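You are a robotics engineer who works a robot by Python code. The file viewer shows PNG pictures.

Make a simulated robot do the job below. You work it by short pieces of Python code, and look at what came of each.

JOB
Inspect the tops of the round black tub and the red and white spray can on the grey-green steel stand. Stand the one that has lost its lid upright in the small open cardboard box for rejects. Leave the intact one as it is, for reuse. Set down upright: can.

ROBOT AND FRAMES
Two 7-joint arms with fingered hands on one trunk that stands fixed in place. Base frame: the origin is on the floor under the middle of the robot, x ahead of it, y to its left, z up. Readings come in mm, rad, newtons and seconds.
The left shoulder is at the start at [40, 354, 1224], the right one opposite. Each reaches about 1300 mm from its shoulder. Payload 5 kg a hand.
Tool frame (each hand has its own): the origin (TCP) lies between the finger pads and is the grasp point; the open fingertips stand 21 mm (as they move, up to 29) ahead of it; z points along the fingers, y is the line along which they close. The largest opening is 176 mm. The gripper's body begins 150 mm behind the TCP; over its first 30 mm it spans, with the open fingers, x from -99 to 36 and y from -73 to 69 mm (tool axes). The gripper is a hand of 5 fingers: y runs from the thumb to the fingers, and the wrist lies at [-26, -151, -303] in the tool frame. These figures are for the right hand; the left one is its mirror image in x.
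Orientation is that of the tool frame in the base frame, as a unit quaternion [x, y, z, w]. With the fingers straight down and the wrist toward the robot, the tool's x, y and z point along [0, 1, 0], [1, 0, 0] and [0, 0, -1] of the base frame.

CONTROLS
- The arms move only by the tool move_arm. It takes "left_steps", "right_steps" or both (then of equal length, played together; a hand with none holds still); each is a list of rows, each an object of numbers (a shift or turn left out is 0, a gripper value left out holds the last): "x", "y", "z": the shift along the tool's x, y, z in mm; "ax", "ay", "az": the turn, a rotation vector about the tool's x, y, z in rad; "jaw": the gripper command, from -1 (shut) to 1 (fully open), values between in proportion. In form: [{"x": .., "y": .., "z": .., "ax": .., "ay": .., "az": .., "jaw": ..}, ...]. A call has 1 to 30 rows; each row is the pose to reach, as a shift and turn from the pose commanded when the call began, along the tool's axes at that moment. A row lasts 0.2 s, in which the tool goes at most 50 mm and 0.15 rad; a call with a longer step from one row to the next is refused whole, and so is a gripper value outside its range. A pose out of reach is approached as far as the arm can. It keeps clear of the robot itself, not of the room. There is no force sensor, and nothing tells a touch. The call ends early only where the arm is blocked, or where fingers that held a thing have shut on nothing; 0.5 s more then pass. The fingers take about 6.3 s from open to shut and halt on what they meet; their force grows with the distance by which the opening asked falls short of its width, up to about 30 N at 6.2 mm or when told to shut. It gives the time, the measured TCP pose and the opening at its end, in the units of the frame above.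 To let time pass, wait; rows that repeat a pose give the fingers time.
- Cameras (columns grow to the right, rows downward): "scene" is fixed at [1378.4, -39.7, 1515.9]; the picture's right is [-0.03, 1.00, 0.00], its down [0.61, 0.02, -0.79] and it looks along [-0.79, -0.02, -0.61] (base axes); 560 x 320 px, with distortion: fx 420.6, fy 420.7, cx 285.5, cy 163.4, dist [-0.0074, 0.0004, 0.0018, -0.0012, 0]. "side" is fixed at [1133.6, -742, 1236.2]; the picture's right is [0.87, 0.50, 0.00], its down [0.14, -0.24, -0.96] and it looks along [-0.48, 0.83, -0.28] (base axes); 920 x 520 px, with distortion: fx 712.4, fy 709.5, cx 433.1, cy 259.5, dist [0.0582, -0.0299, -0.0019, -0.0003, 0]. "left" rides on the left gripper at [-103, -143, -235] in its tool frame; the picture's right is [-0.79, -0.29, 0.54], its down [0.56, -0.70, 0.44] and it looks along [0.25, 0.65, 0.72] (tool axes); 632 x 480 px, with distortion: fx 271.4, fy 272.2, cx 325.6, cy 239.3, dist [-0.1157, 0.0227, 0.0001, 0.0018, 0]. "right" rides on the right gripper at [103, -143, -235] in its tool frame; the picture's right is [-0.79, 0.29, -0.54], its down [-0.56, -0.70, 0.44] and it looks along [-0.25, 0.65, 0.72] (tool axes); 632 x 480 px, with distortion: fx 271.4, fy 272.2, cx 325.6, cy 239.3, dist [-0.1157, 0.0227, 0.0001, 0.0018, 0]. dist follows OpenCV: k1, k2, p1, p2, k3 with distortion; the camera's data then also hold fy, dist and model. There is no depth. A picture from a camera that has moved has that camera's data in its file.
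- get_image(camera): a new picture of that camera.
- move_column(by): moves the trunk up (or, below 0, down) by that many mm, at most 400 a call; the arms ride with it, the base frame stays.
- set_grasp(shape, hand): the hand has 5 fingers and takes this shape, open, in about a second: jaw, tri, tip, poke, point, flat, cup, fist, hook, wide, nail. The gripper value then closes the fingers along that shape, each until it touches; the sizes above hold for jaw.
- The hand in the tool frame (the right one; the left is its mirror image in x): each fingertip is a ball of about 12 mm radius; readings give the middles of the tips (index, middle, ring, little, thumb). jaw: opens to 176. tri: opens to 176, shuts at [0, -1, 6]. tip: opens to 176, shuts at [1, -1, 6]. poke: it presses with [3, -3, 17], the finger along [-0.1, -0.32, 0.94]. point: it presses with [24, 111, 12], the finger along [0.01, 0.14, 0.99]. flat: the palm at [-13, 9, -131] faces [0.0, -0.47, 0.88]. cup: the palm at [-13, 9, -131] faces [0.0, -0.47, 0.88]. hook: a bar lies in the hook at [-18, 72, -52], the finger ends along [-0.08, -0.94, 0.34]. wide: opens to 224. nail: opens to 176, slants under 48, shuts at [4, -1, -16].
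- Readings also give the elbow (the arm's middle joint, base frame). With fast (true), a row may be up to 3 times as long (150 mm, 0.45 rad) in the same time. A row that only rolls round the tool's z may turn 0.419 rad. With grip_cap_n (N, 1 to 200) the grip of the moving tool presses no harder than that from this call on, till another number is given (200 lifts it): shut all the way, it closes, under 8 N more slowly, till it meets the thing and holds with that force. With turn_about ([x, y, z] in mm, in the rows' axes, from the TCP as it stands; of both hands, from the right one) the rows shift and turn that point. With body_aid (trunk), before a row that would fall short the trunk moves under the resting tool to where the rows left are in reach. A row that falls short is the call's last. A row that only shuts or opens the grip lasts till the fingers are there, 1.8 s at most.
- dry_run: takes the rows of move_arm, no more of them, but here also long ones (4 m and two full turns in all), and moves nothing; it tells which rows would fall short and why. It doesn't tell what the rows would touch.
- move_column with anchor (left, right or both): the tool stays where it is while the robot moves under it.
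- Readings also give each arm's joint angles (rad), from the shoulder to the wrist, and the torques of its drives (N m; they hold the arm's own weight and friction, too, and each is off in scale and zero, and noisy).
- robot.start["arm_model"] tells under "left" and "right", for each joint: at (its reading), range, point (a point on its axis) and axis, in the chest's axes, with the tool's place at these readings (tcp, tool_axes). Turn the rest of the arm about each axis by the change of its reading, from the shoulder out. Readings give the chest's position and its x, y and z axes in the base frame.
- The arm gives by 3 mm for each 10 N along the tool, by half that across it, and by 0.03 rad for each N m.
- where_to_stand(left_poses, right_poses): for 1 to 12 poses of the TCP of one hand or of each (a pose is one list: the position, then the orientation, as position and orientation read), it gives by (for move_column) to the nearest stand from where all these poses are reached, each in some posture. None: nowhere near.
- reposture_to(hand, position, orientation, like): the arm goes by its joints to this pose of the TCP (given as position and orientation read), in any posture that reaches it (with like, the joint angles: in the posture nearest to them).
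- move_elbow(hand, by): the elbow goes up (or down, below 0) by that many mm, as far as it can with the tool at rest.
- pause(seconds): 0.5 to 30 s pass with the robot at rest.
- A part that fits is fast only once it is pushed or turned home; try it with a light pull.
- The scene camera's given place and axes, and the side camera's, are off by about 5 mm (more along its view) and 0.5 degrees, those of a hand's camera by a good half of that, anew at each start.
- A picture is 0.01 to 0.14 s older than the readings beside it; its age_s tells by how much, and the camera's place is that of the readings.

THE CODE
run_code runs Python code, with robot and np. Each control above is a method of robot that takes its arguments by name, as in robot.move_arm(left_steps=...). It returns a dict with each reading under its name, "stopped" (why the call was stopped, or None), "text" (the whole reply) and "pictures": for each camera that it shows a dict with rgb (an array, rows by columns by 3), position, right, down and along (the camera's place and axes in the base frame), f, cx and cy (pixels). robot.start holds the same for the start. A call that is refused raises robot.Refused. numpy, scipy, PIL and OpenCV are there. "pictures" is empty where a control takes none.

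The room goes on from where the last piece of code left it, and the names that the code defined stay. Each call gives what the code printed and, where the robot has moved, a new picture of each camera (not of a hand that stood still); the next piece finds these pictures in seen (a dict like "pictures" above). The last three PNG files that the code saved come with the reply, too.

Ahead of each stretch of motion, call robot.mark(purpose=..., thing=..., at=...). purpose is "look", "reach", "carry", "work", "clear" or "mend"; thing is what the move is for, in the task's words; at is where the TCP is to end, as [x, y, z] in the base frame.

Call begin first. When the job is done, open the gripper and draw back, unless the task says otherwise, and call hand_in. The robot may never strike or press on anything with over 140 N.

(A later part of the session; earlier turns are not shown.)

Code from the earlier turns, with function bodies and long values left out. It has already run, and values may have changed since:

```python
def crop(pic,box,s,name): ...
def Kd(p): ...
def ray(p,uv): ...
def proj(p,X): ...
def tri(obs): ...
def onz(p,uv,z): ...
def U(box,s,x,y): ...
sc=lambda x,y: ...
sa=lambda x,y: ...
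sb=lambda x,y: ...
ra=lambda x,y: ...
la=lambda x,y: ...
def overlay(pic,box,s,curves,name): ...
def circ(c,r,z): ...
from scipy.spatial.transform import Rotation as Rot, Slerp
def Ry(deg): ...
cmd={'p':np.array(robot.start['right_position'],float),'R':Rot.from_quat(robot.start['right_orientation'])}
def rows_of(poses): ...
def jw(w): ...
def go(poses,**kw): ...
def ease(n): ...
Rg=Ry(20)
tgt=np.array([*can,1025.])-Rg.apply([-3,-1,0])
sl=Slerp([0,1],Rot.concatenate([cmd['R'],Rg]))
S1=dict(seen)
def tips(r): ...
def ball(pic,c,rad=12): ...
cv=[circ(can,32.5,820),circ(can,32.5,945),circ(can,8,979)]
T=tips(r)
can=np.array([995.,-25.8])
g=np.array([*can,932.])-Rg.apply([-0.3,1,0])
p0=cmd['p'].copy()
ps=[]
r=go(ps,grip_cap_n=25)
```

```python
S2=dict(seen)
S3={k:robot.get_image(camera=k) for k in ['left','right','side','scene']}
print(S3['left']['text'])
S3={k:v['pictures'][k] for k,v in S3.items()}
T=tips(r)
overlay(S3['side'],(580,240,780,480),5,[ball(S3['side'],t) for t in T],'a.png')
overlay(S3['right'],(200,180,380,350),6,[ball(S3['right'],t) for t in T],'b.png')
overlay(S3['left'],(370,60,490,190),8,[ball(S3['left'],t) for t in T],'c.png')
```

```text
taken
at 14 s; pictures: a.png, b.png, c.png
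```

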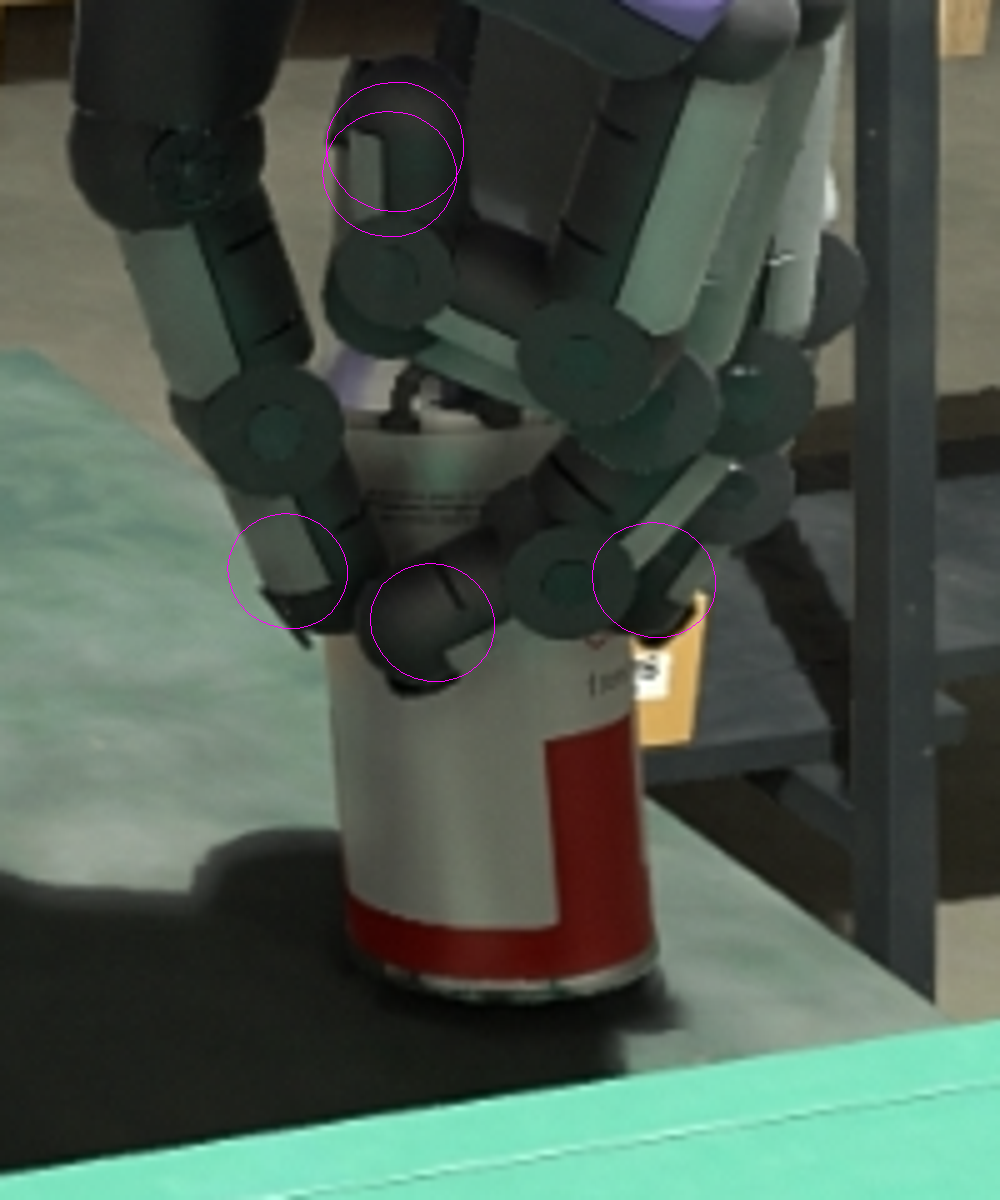

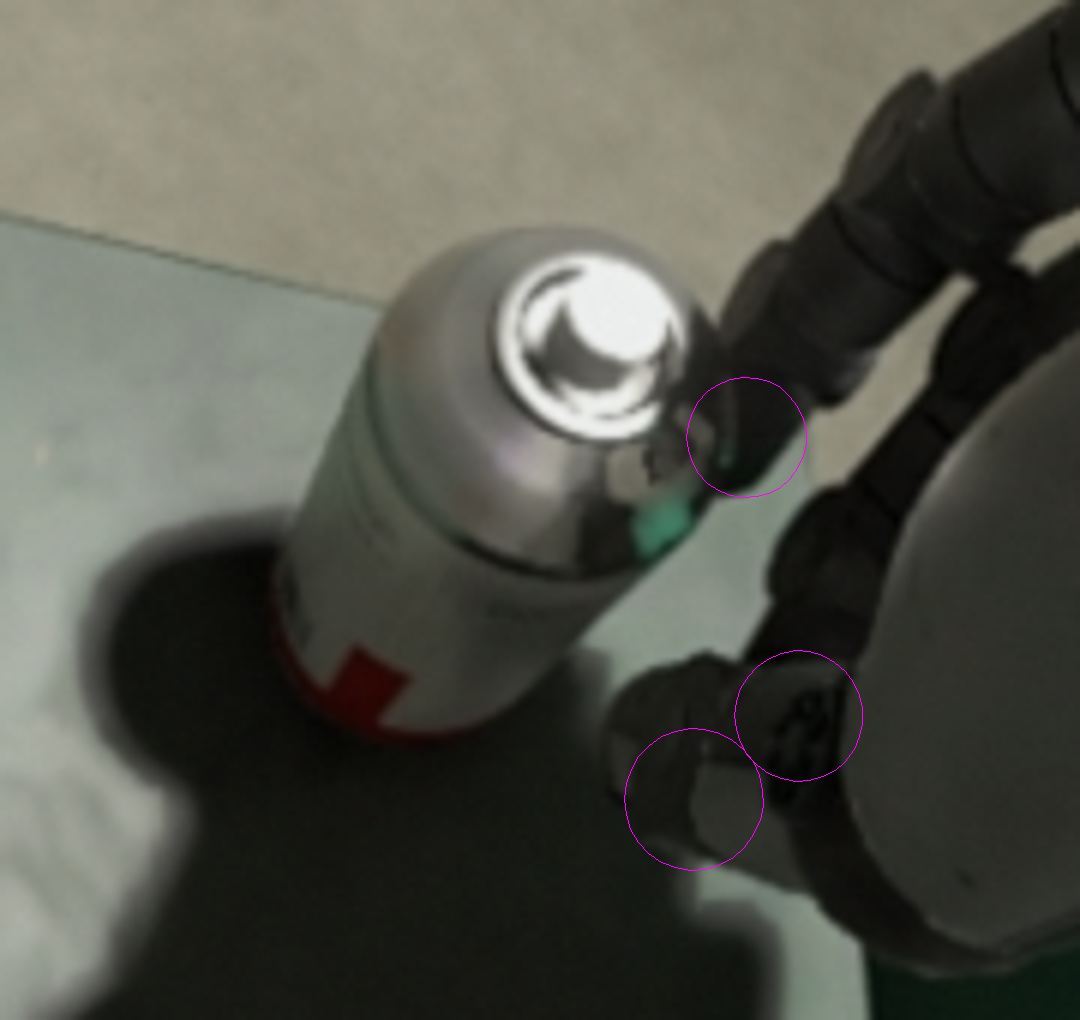

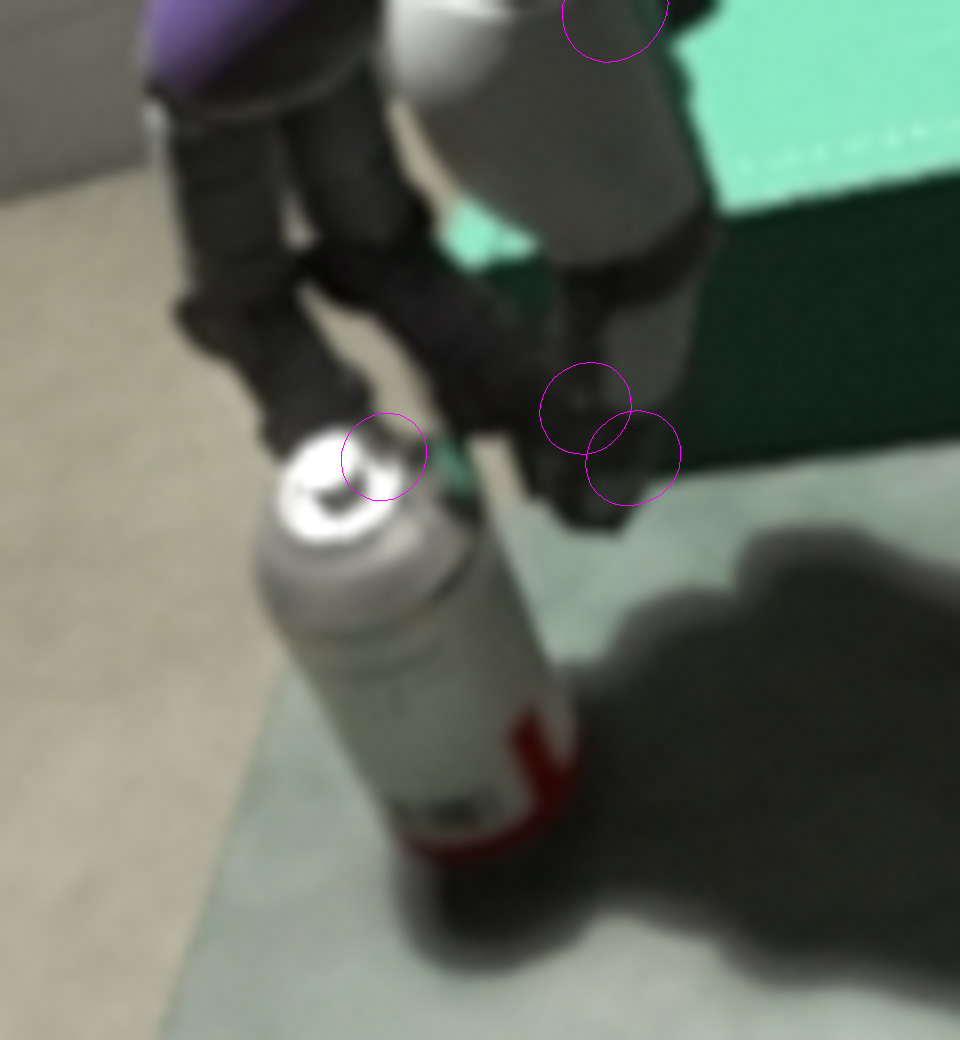

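```python
from scipy.optimize import least_squares
crop(S3['scene'],(290,250,390,320),8,'d.png')
def canframe(q):
    b=np.array([q[0],q[1],0.]);R=Rot.from_rotvec([q[2],q[3],0]);t=np.hypot(q[2],q[3]);b[2]=820+32*np.sin(t);return b,R
def cancurves(q):
    b,R=canframe(q)
    return [R.apply(circ((0,0),rr,h))+b for rr,h in [(32.3,0),(32.3,126),(8,159.5)]]
def fit(nozzles,edges,q0,free=None):
    def res(q):
        b,R=canframe(q);a=R.apply([0,0,1]);e=[]
        for p,uv in nozzles:
            o,v=ray(p,uv);X=b+159.5*a-o;e+=list(X-v*(X@v))
        for p,uv in edges:
            o,v=ray(p,uv);n=np.cross(v,a);n/=np.linalg.norm(n);e.append(abs((b-o)@n)-32.3)
        return e
    s=least_squares(res,q0);print(s.x.round(3),np.round(s.fun,1));return s.x
A=lambda x,y:(S3['side'],U((580,240),5,x,y))
B=lambda x,y:(S3['right'],U((200,180),6,x,y))
C=lambda x,y:(S3['left'],U((370,60),8,x,y))
q=fit([B(620,312),C(332,468)],[A(326,660),A(346,910),A(636,730),A(657,920),B(350,400),B(280,560),B(640,580),B(520,695),C(295,650),C(385,810),C(510,570),C(565,700)],[1010,20,0,0])
b,R=canframe(q);print(b,R.apply([0,0,1]),np.degrees(np.hypot(q[2],q[3])))
print('tool frame base',Rg.inv().apply(b-cmd['p']),'axis',Rg.inv().apply(R.apply([0,0,1])))
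a=R.apply([0,0,1])
for t in T: d=t-b;print((d@a).round(1),np.linalg.norm(d-a*(d@a)).round(1), Rg.inv().apply(d-a*(d@a)).round(1))
overlay(S3['side'],(580,240,780,480),4,cancurves(q),'a.png')
overlay(S3['right'],(200,180,380,350),5,cancurves(q),'b.png')
overlay(S3['scene'],(290,250,390,320),8,cancurves(q),'c.png')
```

```text
[ 1.016731e+03  2.322100e+01 -8.600000e-02 -2.010000e-01] [-1.3  0.6 -1.1  2.  -0.8  2.9 -0.9  0.6 -0.2  0.3 -0.9  0.9 -0.4 -0.4
 -2.  -2.  -2.1 -1. ]
[1016.73102646   23.22102322  826.94153151] [-0.1992285   0.08581102  0.97618875] 12.528361745969557
tool frame base [ 38.332245    38.1866626  105.05846849] axis [ 0.14877614 -0.15786446 -0.97618875]
90.4 50.9 [-38.3  31.7 -11. ]
93.4 71.1 [-68.8 -16.1  -7.9]
194.3 114.0 [-111.3  -20.7  -13.6]
202.8 135.2 [-132.4  -21.8  -16.7]
102.5 68.8 [-54.6 -41.9  -1.6]
at 14 s; pictures: a.png, b.png, c.png
```

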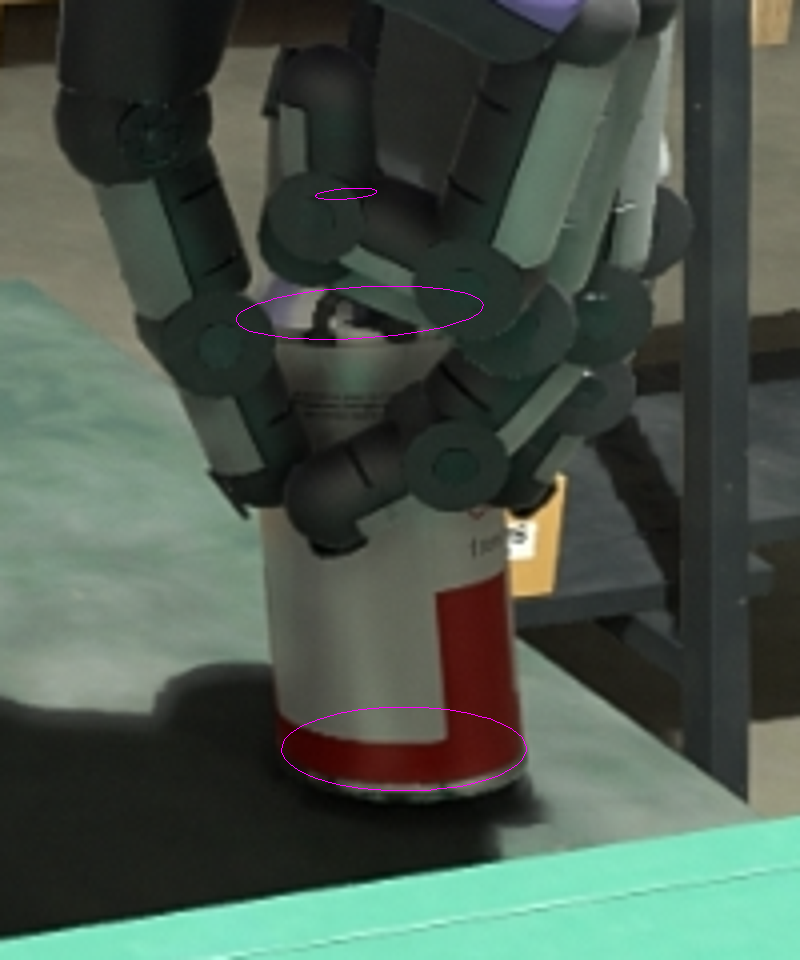

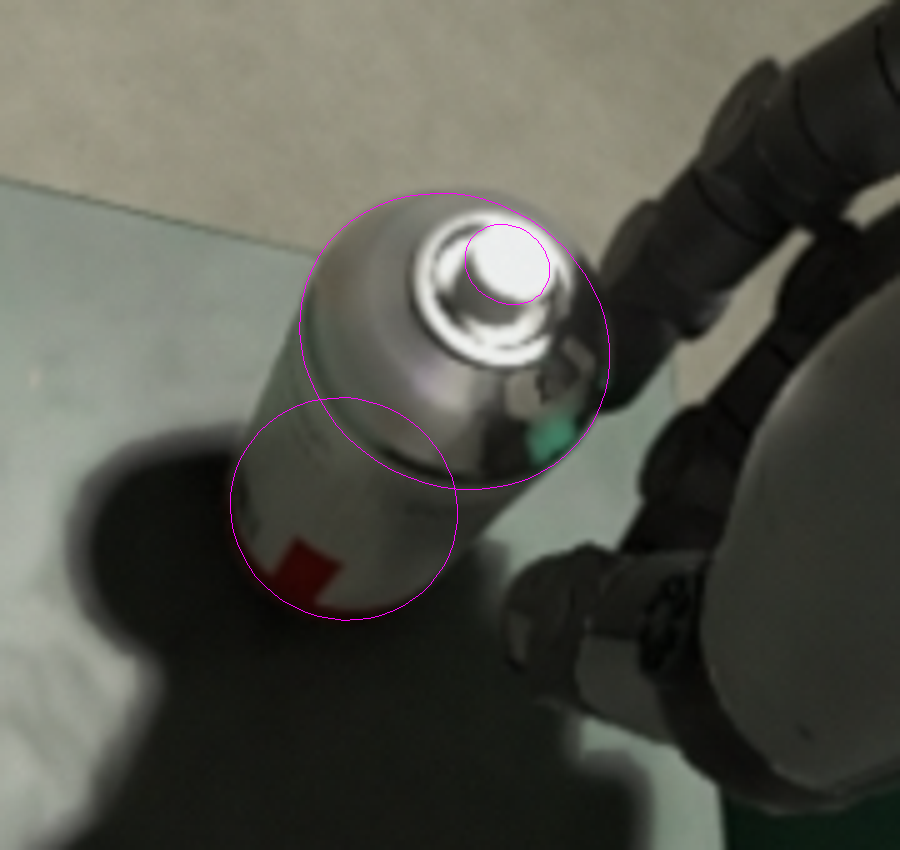

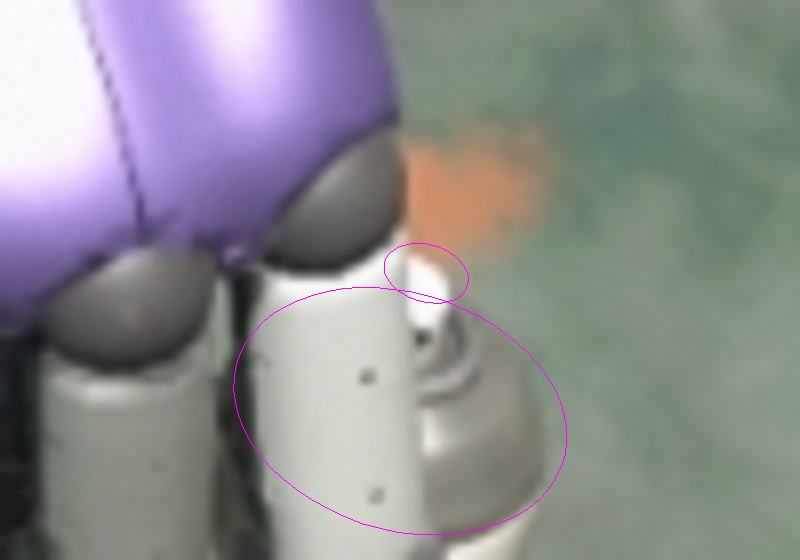

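```python
p0=cmd['p'].copy();d=Rg.apply([-28,29,0])
robot.mark(purpose='mend',thing='red and white spray can',at=[float(v) for v in p0+d])
n=14
ps=[(p0+d*(i+1)/n,Rg,(jw(120) if i>=5 else None)) for i in range(n)]
r=go(ps)
```

```text
None
time_s: 17.1
left_position: [653.9, 281.2, 1113.4]
left_orientation: [0.706, 0.708, 0.0, -0.002]
left_gripper_width: 175.6
left_shape: jaw
left_fingertips: [[-10.8, 99.6, 5.9], [19.0, 99.6, 6.6], [47.9, 101.0, 0.5], [75.0, 97.6, -31.9], [0.9, -101.1, 3.7]]
left_joint angles: [1.363, 0.721, -0.721, 2.236, 1.072, -2.032, 1.096]
left_joint torques: [61.17, -0.09, 26.62, -1.66, -4.81, 2.63, 0.09]
left_elbow: [422.3, 664.2, 1139.4]
right_position: [1030.5, -43.8, 934.3]
right_orientation: [0.574, 0.819, 0.0, -0.001]
right_gripper_width: 119.8
right_shape: tri
right_fingertips: [[16.2, 71.7, 7.3], [-14.8, 71.8, 7.7], [-43.0, -11.6, -97.1], [-63.0, -14.6, -108.2], [-0.1, -73.8, 5.2]]
right_joint angles: [1.361, 0.103, -0.874, 1.028, 0.721, -1.319, 0.333]
right_joint torques: [82.2, -2.24, 19.14, 24.48, -1.08, 5.15, 0.16]
right_elbow: [526.0, -378.1, 1102.4]
right joints allow a turn about the tool's z of: [1.047, -0.698]
trunk travel left (down, up): [-384.0, 417.0]
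chest position: [37.3, 0.2, 1224.6]
chest axes: [[0.9956, 0.0, -0.0937], [0.0, 1.0, -0.0001], [0.0937, 0.0001, 0.9956]]
at 17 s; pictures: scene, right, side
```

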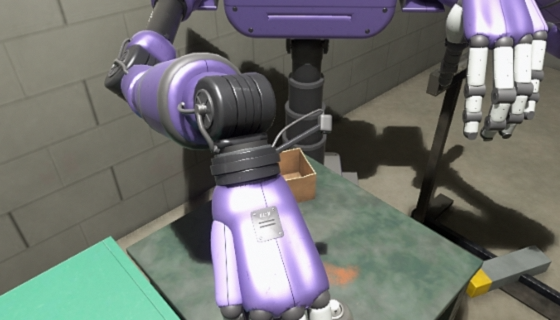

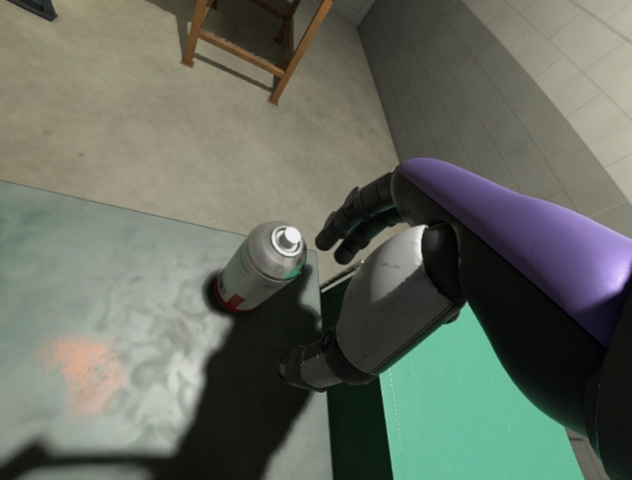

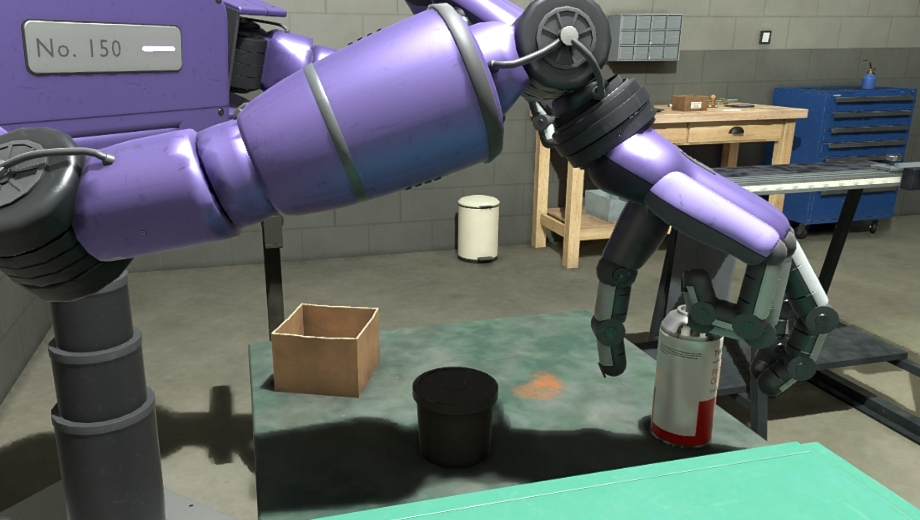

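```python
S4={k:robot.get_image(camera=k)['pictures'][k] for k in ['left','right','side','scene']}
T=tips(r); r4=r
q=[1018,23,0,0]
overlay(S4['side'],(580,240,850,470),4,cancurves(q)+[ball(S4['side'],t) for t in T],'a.png')
overlay(S4['right'],(195,195,385,400),6,cancurves(q)+[ball(S4['right'],t) for t in T],'b.png')
overlay(S4['left'],(370,70,490,190),8,cancurves(q)+[ball(S4['left'],t) for t in T],'c.png')
```

```text
at 17 s; pictures: a.png, b.png, c.png
```

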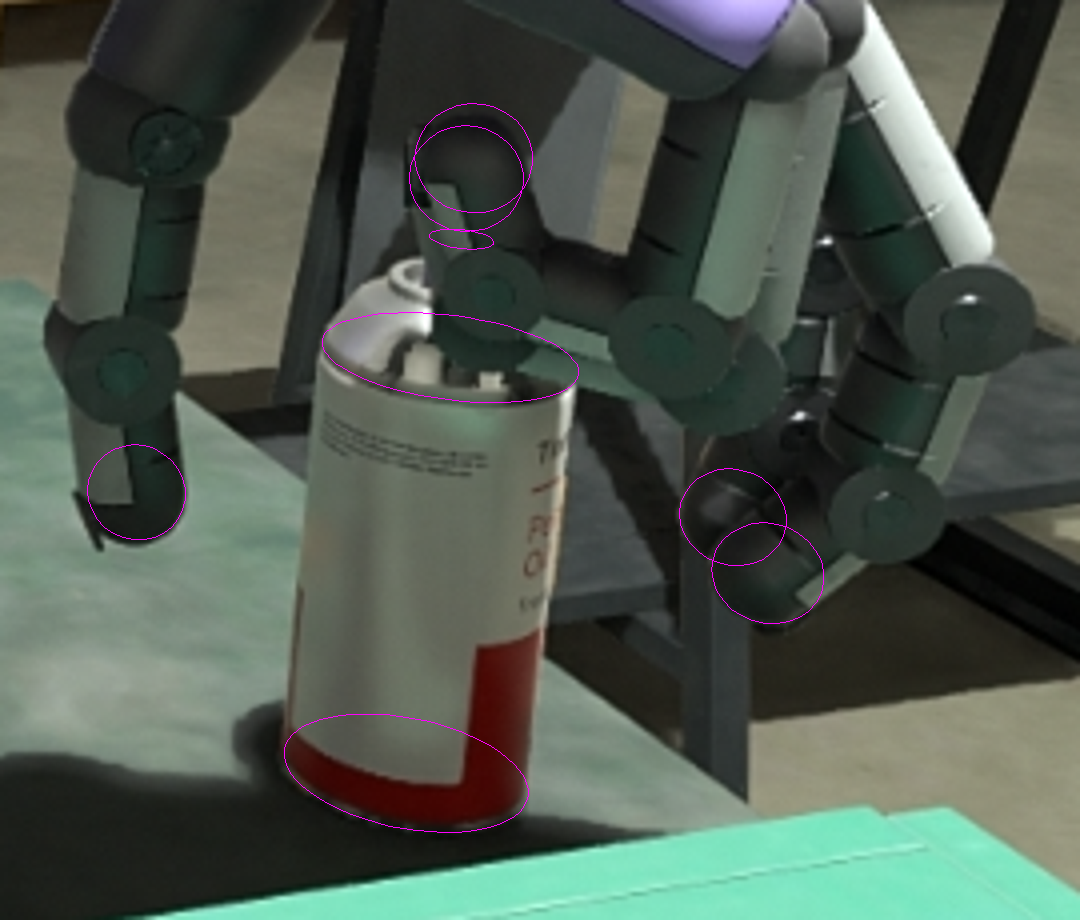

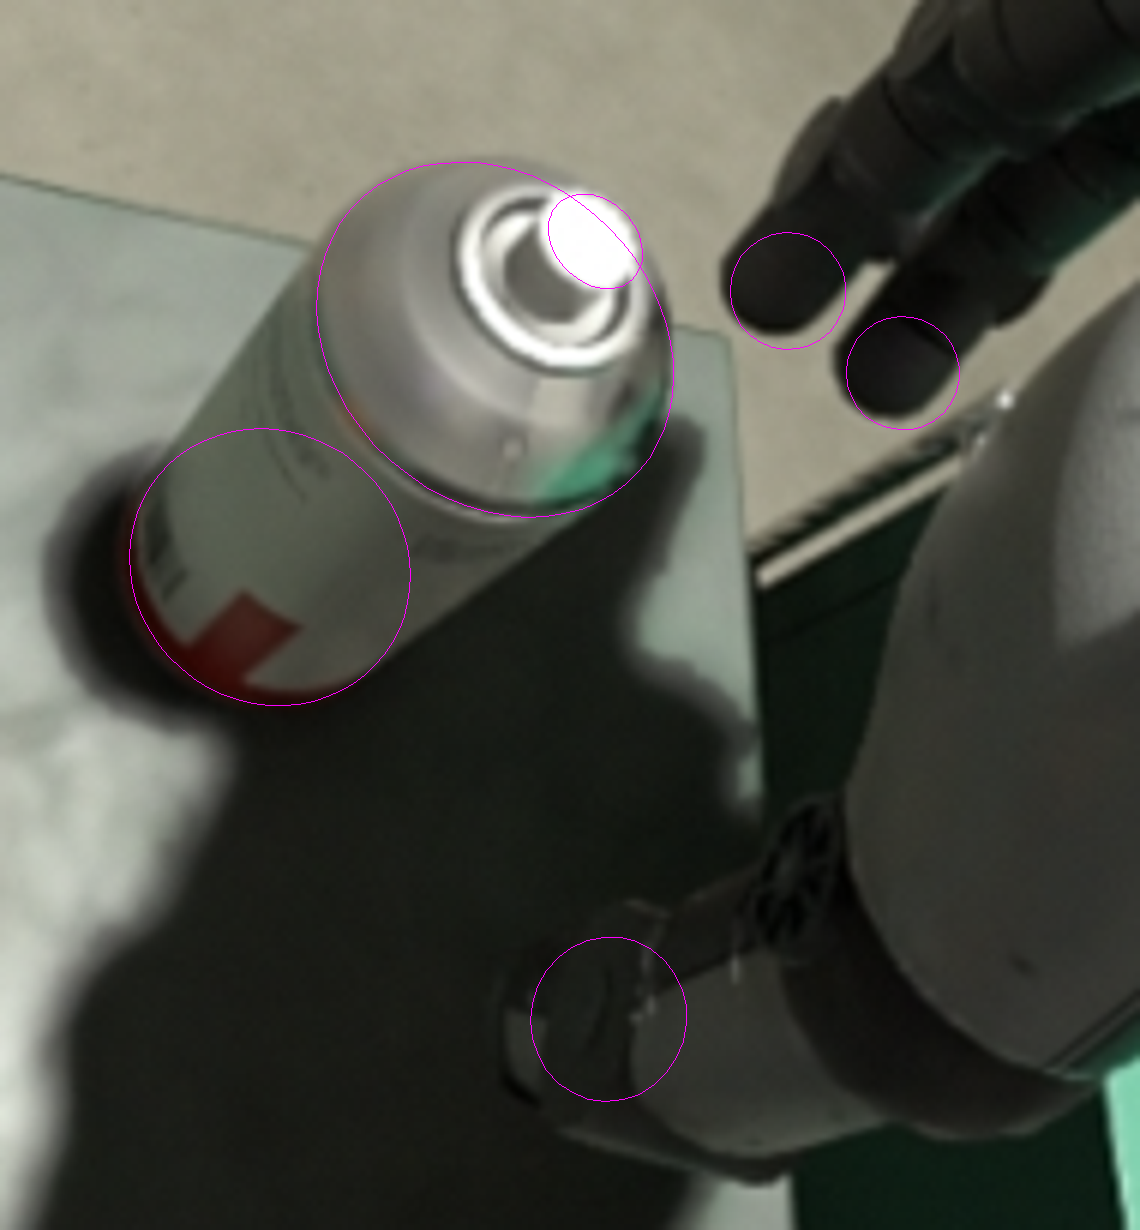

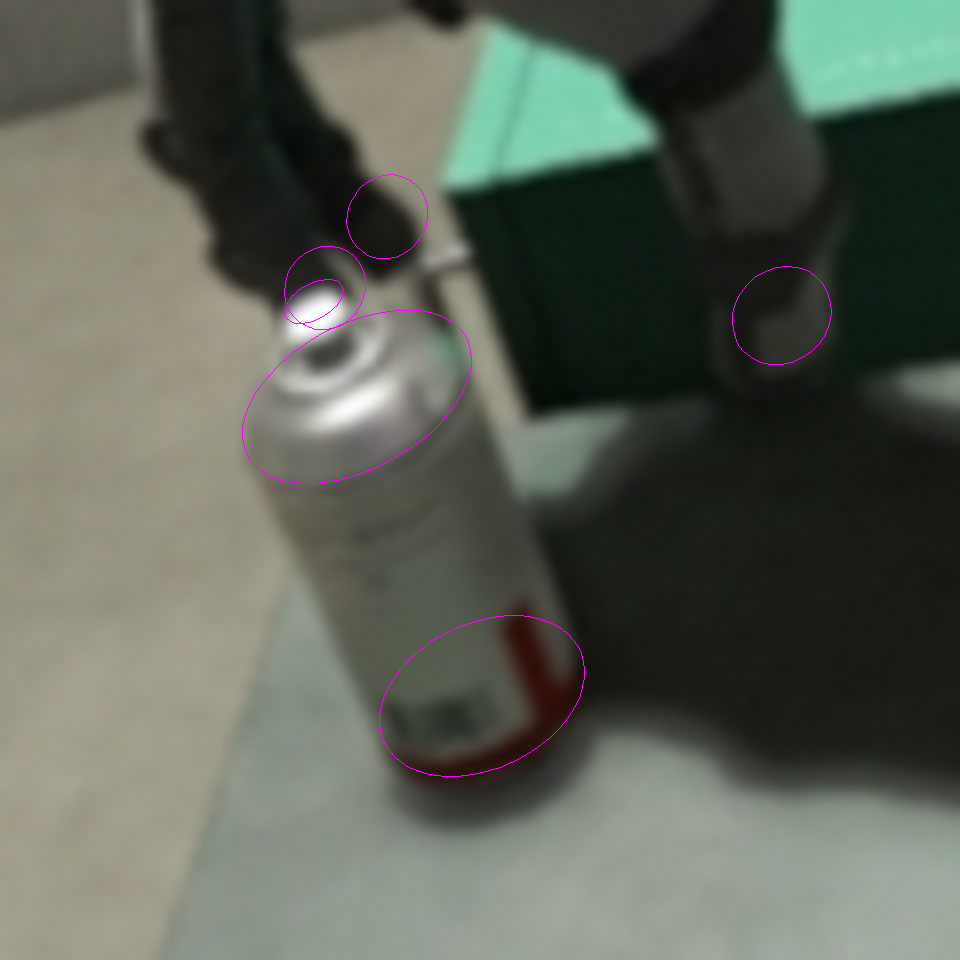

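```python
can=np.array([1016.5,21.])
g=np.array([*can,931.])-Rg.apply([0,0.5,0])
robot.mark(purpose='mend',thing='red and white spray can',at=[float(v) for v in g])
p0=cmd['p'].copy();dl=Rg.inv().apply(g-p0);print(dl)
ps=[]
for i,s in enumerate(ease(7)):
    p=p0+Rg.apply(dl*np.array([s,min(1,2*s),s]))
    ps.append((p,Rg,jw([120,120,120,112,102,92,82][i])))
r=go(ps,grip_cap_n=12)
```

```text
[64.32418157  7.70993405  1.        ]
None
time_s: 19.0
left_position: [654.0, 281.1, 1113.4]
left_orientation: [0.706, 0.708, 0.0, -0.002]
left_gripper_width: 175.6
left_shape: jaw
left_fingertips: [[-10.8, 99.6, 5.9], [19.0, 99.6, 6.6], [47.9, 101.0, 0.5], [75.0, 97.6, -31.9], [0.9, -101.1, 3.7]]
left_joint angles: [1.363, 0.721, -0.721, 2.234, 1.073, -2.032, 1.096]
left_joint torques: [60.87, 2.62, 27.16, -1.19, -4.8, 2.65, 0.06]
left_elbow: [422.3, 664.2, 1139.4]
right_position: [1015.3, 18.3, 933.7]
right_orientation: [0.574, 0.819, 0.0, 0.001]
right_gripper_width: 86.5
right_shape: tri
right_fingertips: [[14.6, 54.7, 7.6], [-16.1, 54.6, 6.9], [-44.3, -12.3, -97.1], [-64.3, -12.9, -107.8], [0.3, -57.0, 5.0]]
right_joint angles: [1.367, 0.024, -0.894, 1.007, 0.672, -1.326, 0.396]
right_joint torques: [79.15, -4.83, 19.59, 25.11, -1.6, 4.88, -0.17]
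right_elbow: [526.2, -336.8, 1106.2]
right joints allow a turn about the tool's z of: [1.047, -0.698]
trunk travel left (down, up): [-384.0, 417.0]
chest position: [37.3, 0.1, 1224.6]
chest axes: [[0.9956, 0.0, -0.0938], [0.0, 1.0, 0.0], [0.0938, 0.0, 0.9956]]
at 19 s; pictures: scene, right, side
```

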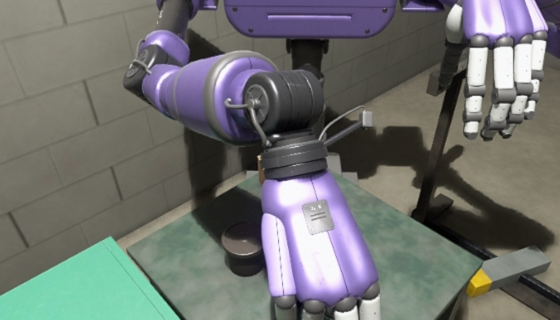

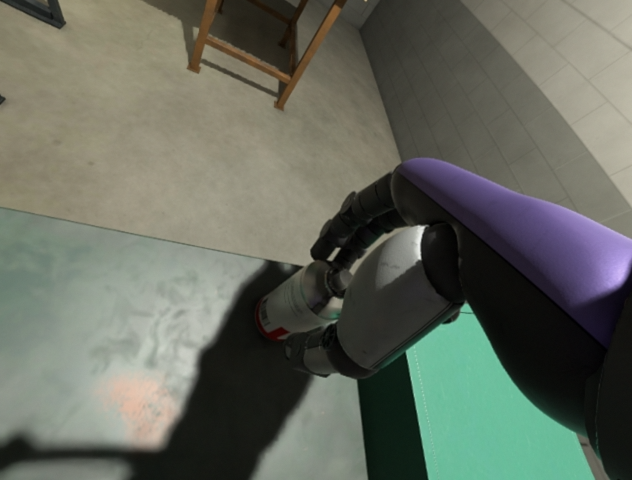

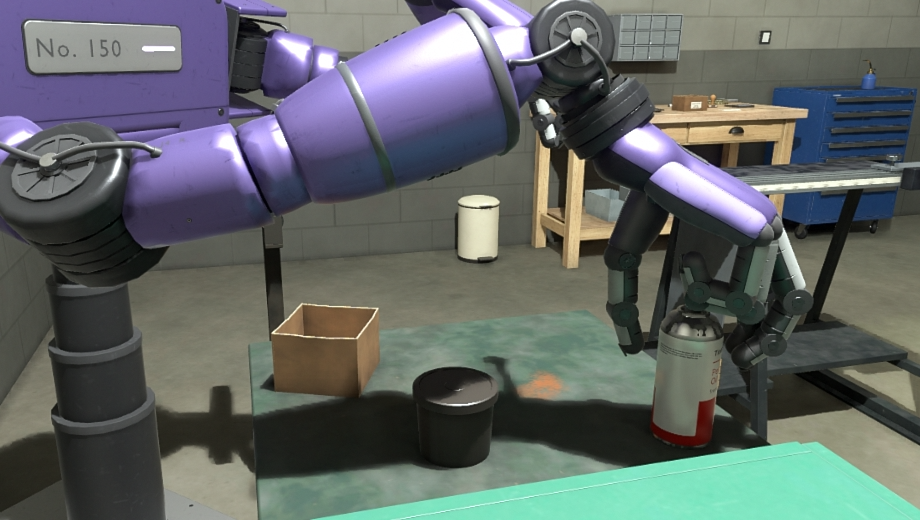

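```python
S5={k:robot.get_image(camera=k)['pictures'][k] for k in ['left','right','side','scene']}
T=tips(r); r5=r
q=[*can,0,0]
overlay(S5['side'],(580,240,850,470),4,cancurves(q)+[ball(S5['side'],t) for t in T],'a.png')
overlay(S5['right'],(240,220,400,390),6,cancurves(q)+[ball(S5['right'],t) for t in T],'b.png')
overlay(S5['left'],(370,70,490,190),8,cancurves(q)+[ball(S5['left'],t) for t in T],'c.png')
```

```text
at 19 s; pictures: a.png, b.png, c.png
```

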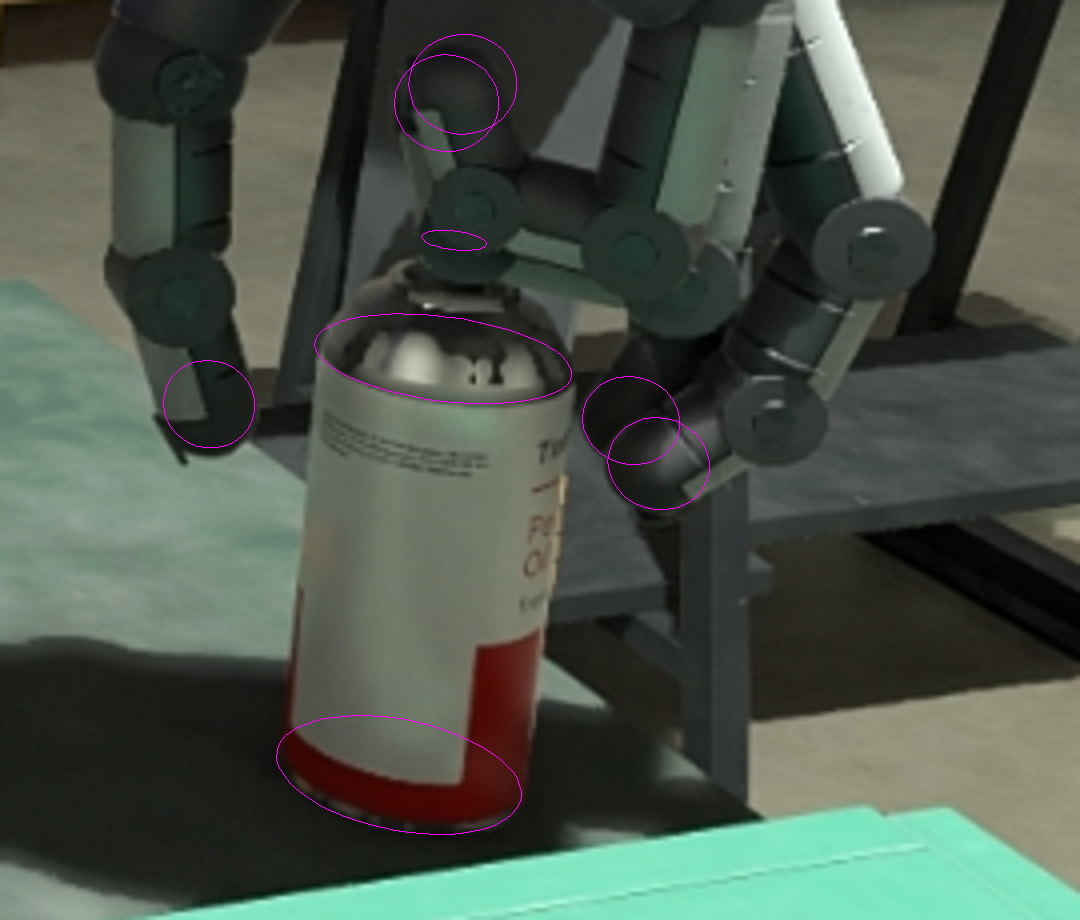

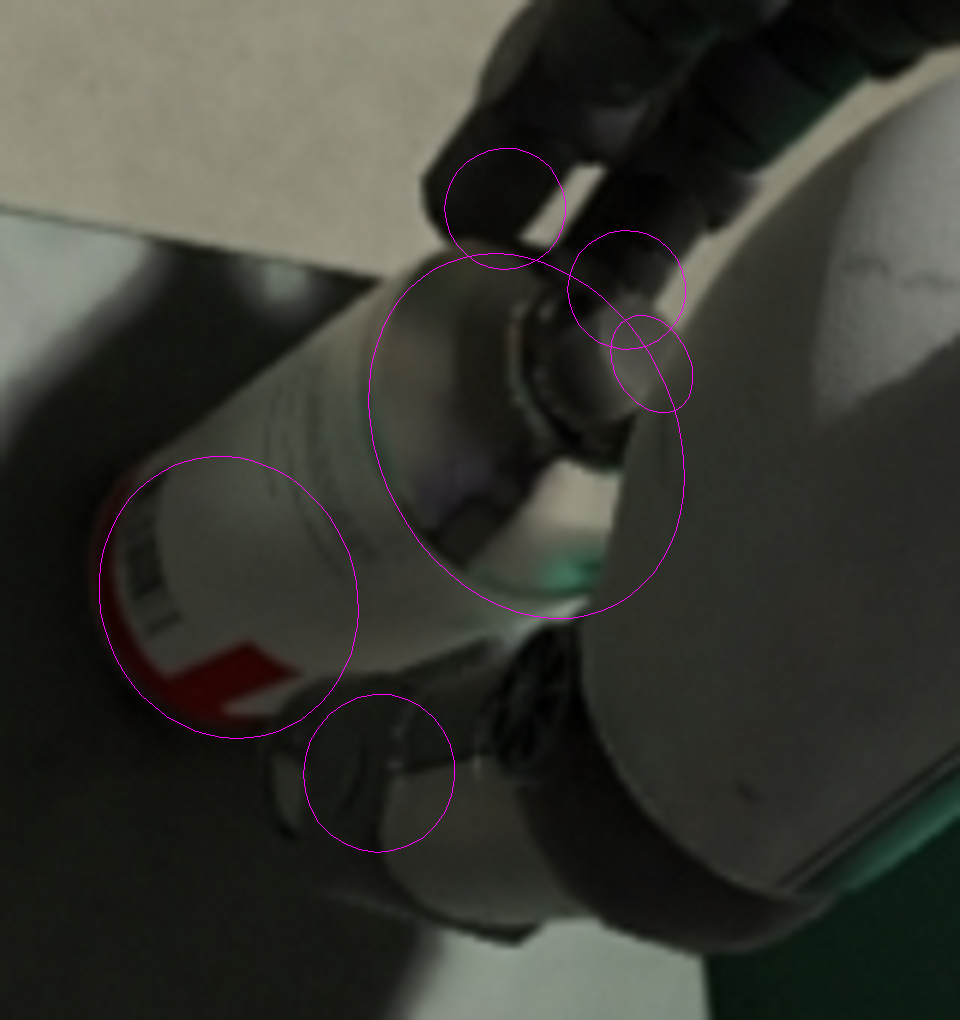

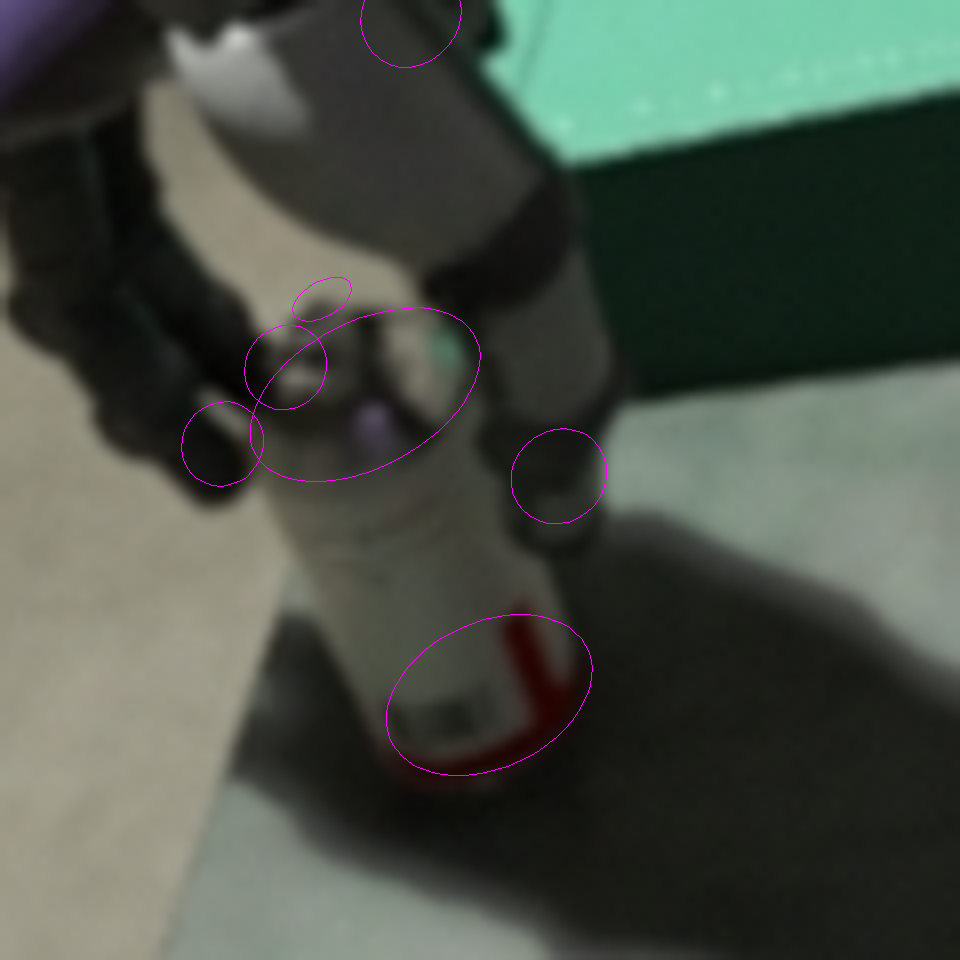

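```python
p0=cmd['p'].copy();g=p0+Rg.apply([2.5,2,5])
robot.mark(purpose='reach',thing='red and white spray can',at=[float(v) for v in g])
ps=[(p0+(g-p0)*.5,Rg,jw(77)),(g,Rg,jw(72)),(g,Rg,jw(66)),(g,Rg,jw(59))]
r=go(ps,grip_cap_n=12)
```

```text
None
time_s: 20.9
left_position: [654.0, 281.1, 1113.5]
left_orientation: [0.706, 0.708, 0.0, -0.002]
left_gripper_width: 175.6
left_shape: jaw
left_fingertips: [[-10.8, 99.6, 5.9], [19.0, 99.6, 6.6], [47.9, 101.0, 0.5], [75.0, 97.6, -31.9], [0.9, -101.1, 3.7]]
left_joint angles: [1.363, 0.721, -0.721, 2.234, 1.073, -2.032, 1.096]
left_joint torques: [60.29, 0.16, 25.57, -3.38, -4.88, 2.41, 0.03]
left_elbow: [422.3, 664.2, 1139.4]
right_position: [1016.8, 23.3, 928.6]
right_orientation: [0.574, 0.819, 0.001, 0.001]
right_gripper_width: 60.3
right_shape: tri
right_fingertips: [[15.3, 41.4, 7.5], [-14.7, 43.9, 6.6], [-43.5, -11.2, -112.4], [-65.1, -10.6, -120.5], [-0.2, -41.7, 4.7]]
right_joint angles: [1.363, 0.017, -0.894, 0.997, 0.67, -1.316, 0.394]
right_joint torques: [81.12, -4.84, 18.91, 23.92, -1.47, 4.74, -0.02]
right_elbow: [525.0, -332.9, 1104.5]
right joints allow a turn about the tool's z of: [1.047, -0.698]
trunk travel left (down, up): [-384.0, 417.0]
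chest position: [37.3, 0.1, 1224.7]
chest axes: [[0.9956, 0.0, -0.0937], [0.0, 1.0, -0.0001], [0.0937, 0.0001, 0.9956]]
at 21 s; pictures: scene, right, side
```

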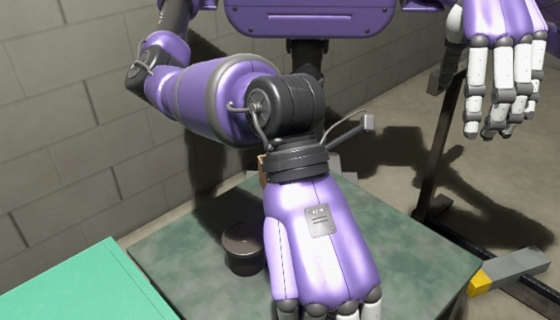

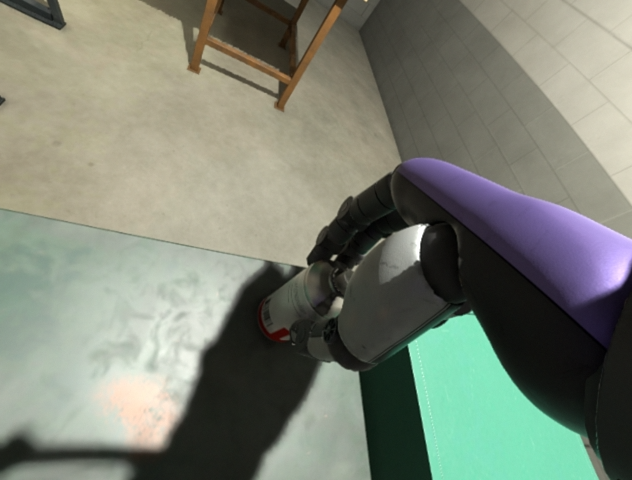

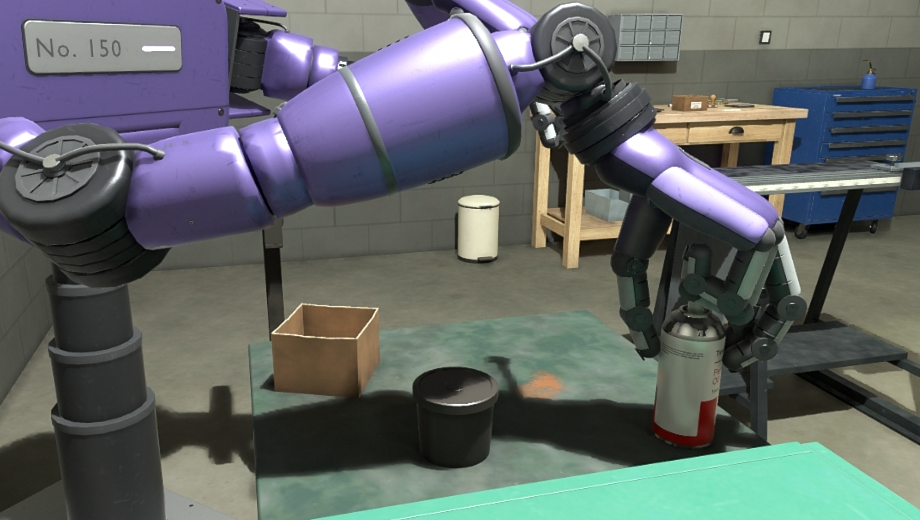

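```python
import time
time.sleep(1.0)
S6={k:robot.get_image(camera=k)['pictures'][k] for k in ['left','right','side']}
T=tips(r); r6=r
def cen(r):
    t=np.array(r['right_fingertips'])[[0,1,4],:2]
    s=least_squares(lambda c:np.linalg.norm(t-c[:2],axis=1)-c[2],[0,0,44]);return s.x.round(1)
print(cen(r))
print('diff',np.abs(S6['side']['rgb'][300:450,630:780].astype(float)-seen['side']['rgb'][300:450,630:780]).mean())
overlay(S6['side'],(580,240,850,470),4,cancurves(q)+[ball(S6['side'],t) for t in T],'a.png')
overlay(S6['right'],(240,220,400,390),6,cancurves(q)+[ball(S6['right'],t) for t in T],'b.png')
overlay(S6['left'],(370,70,490,190),8,cancurves(q)+[ball(S6['left'],t) for t in T],'c.png')
```

```text
[-3.1  1.8 43.6]
diff 0.8322074074074074
at 21 s; pictures: a.png, b.png, c.png
```

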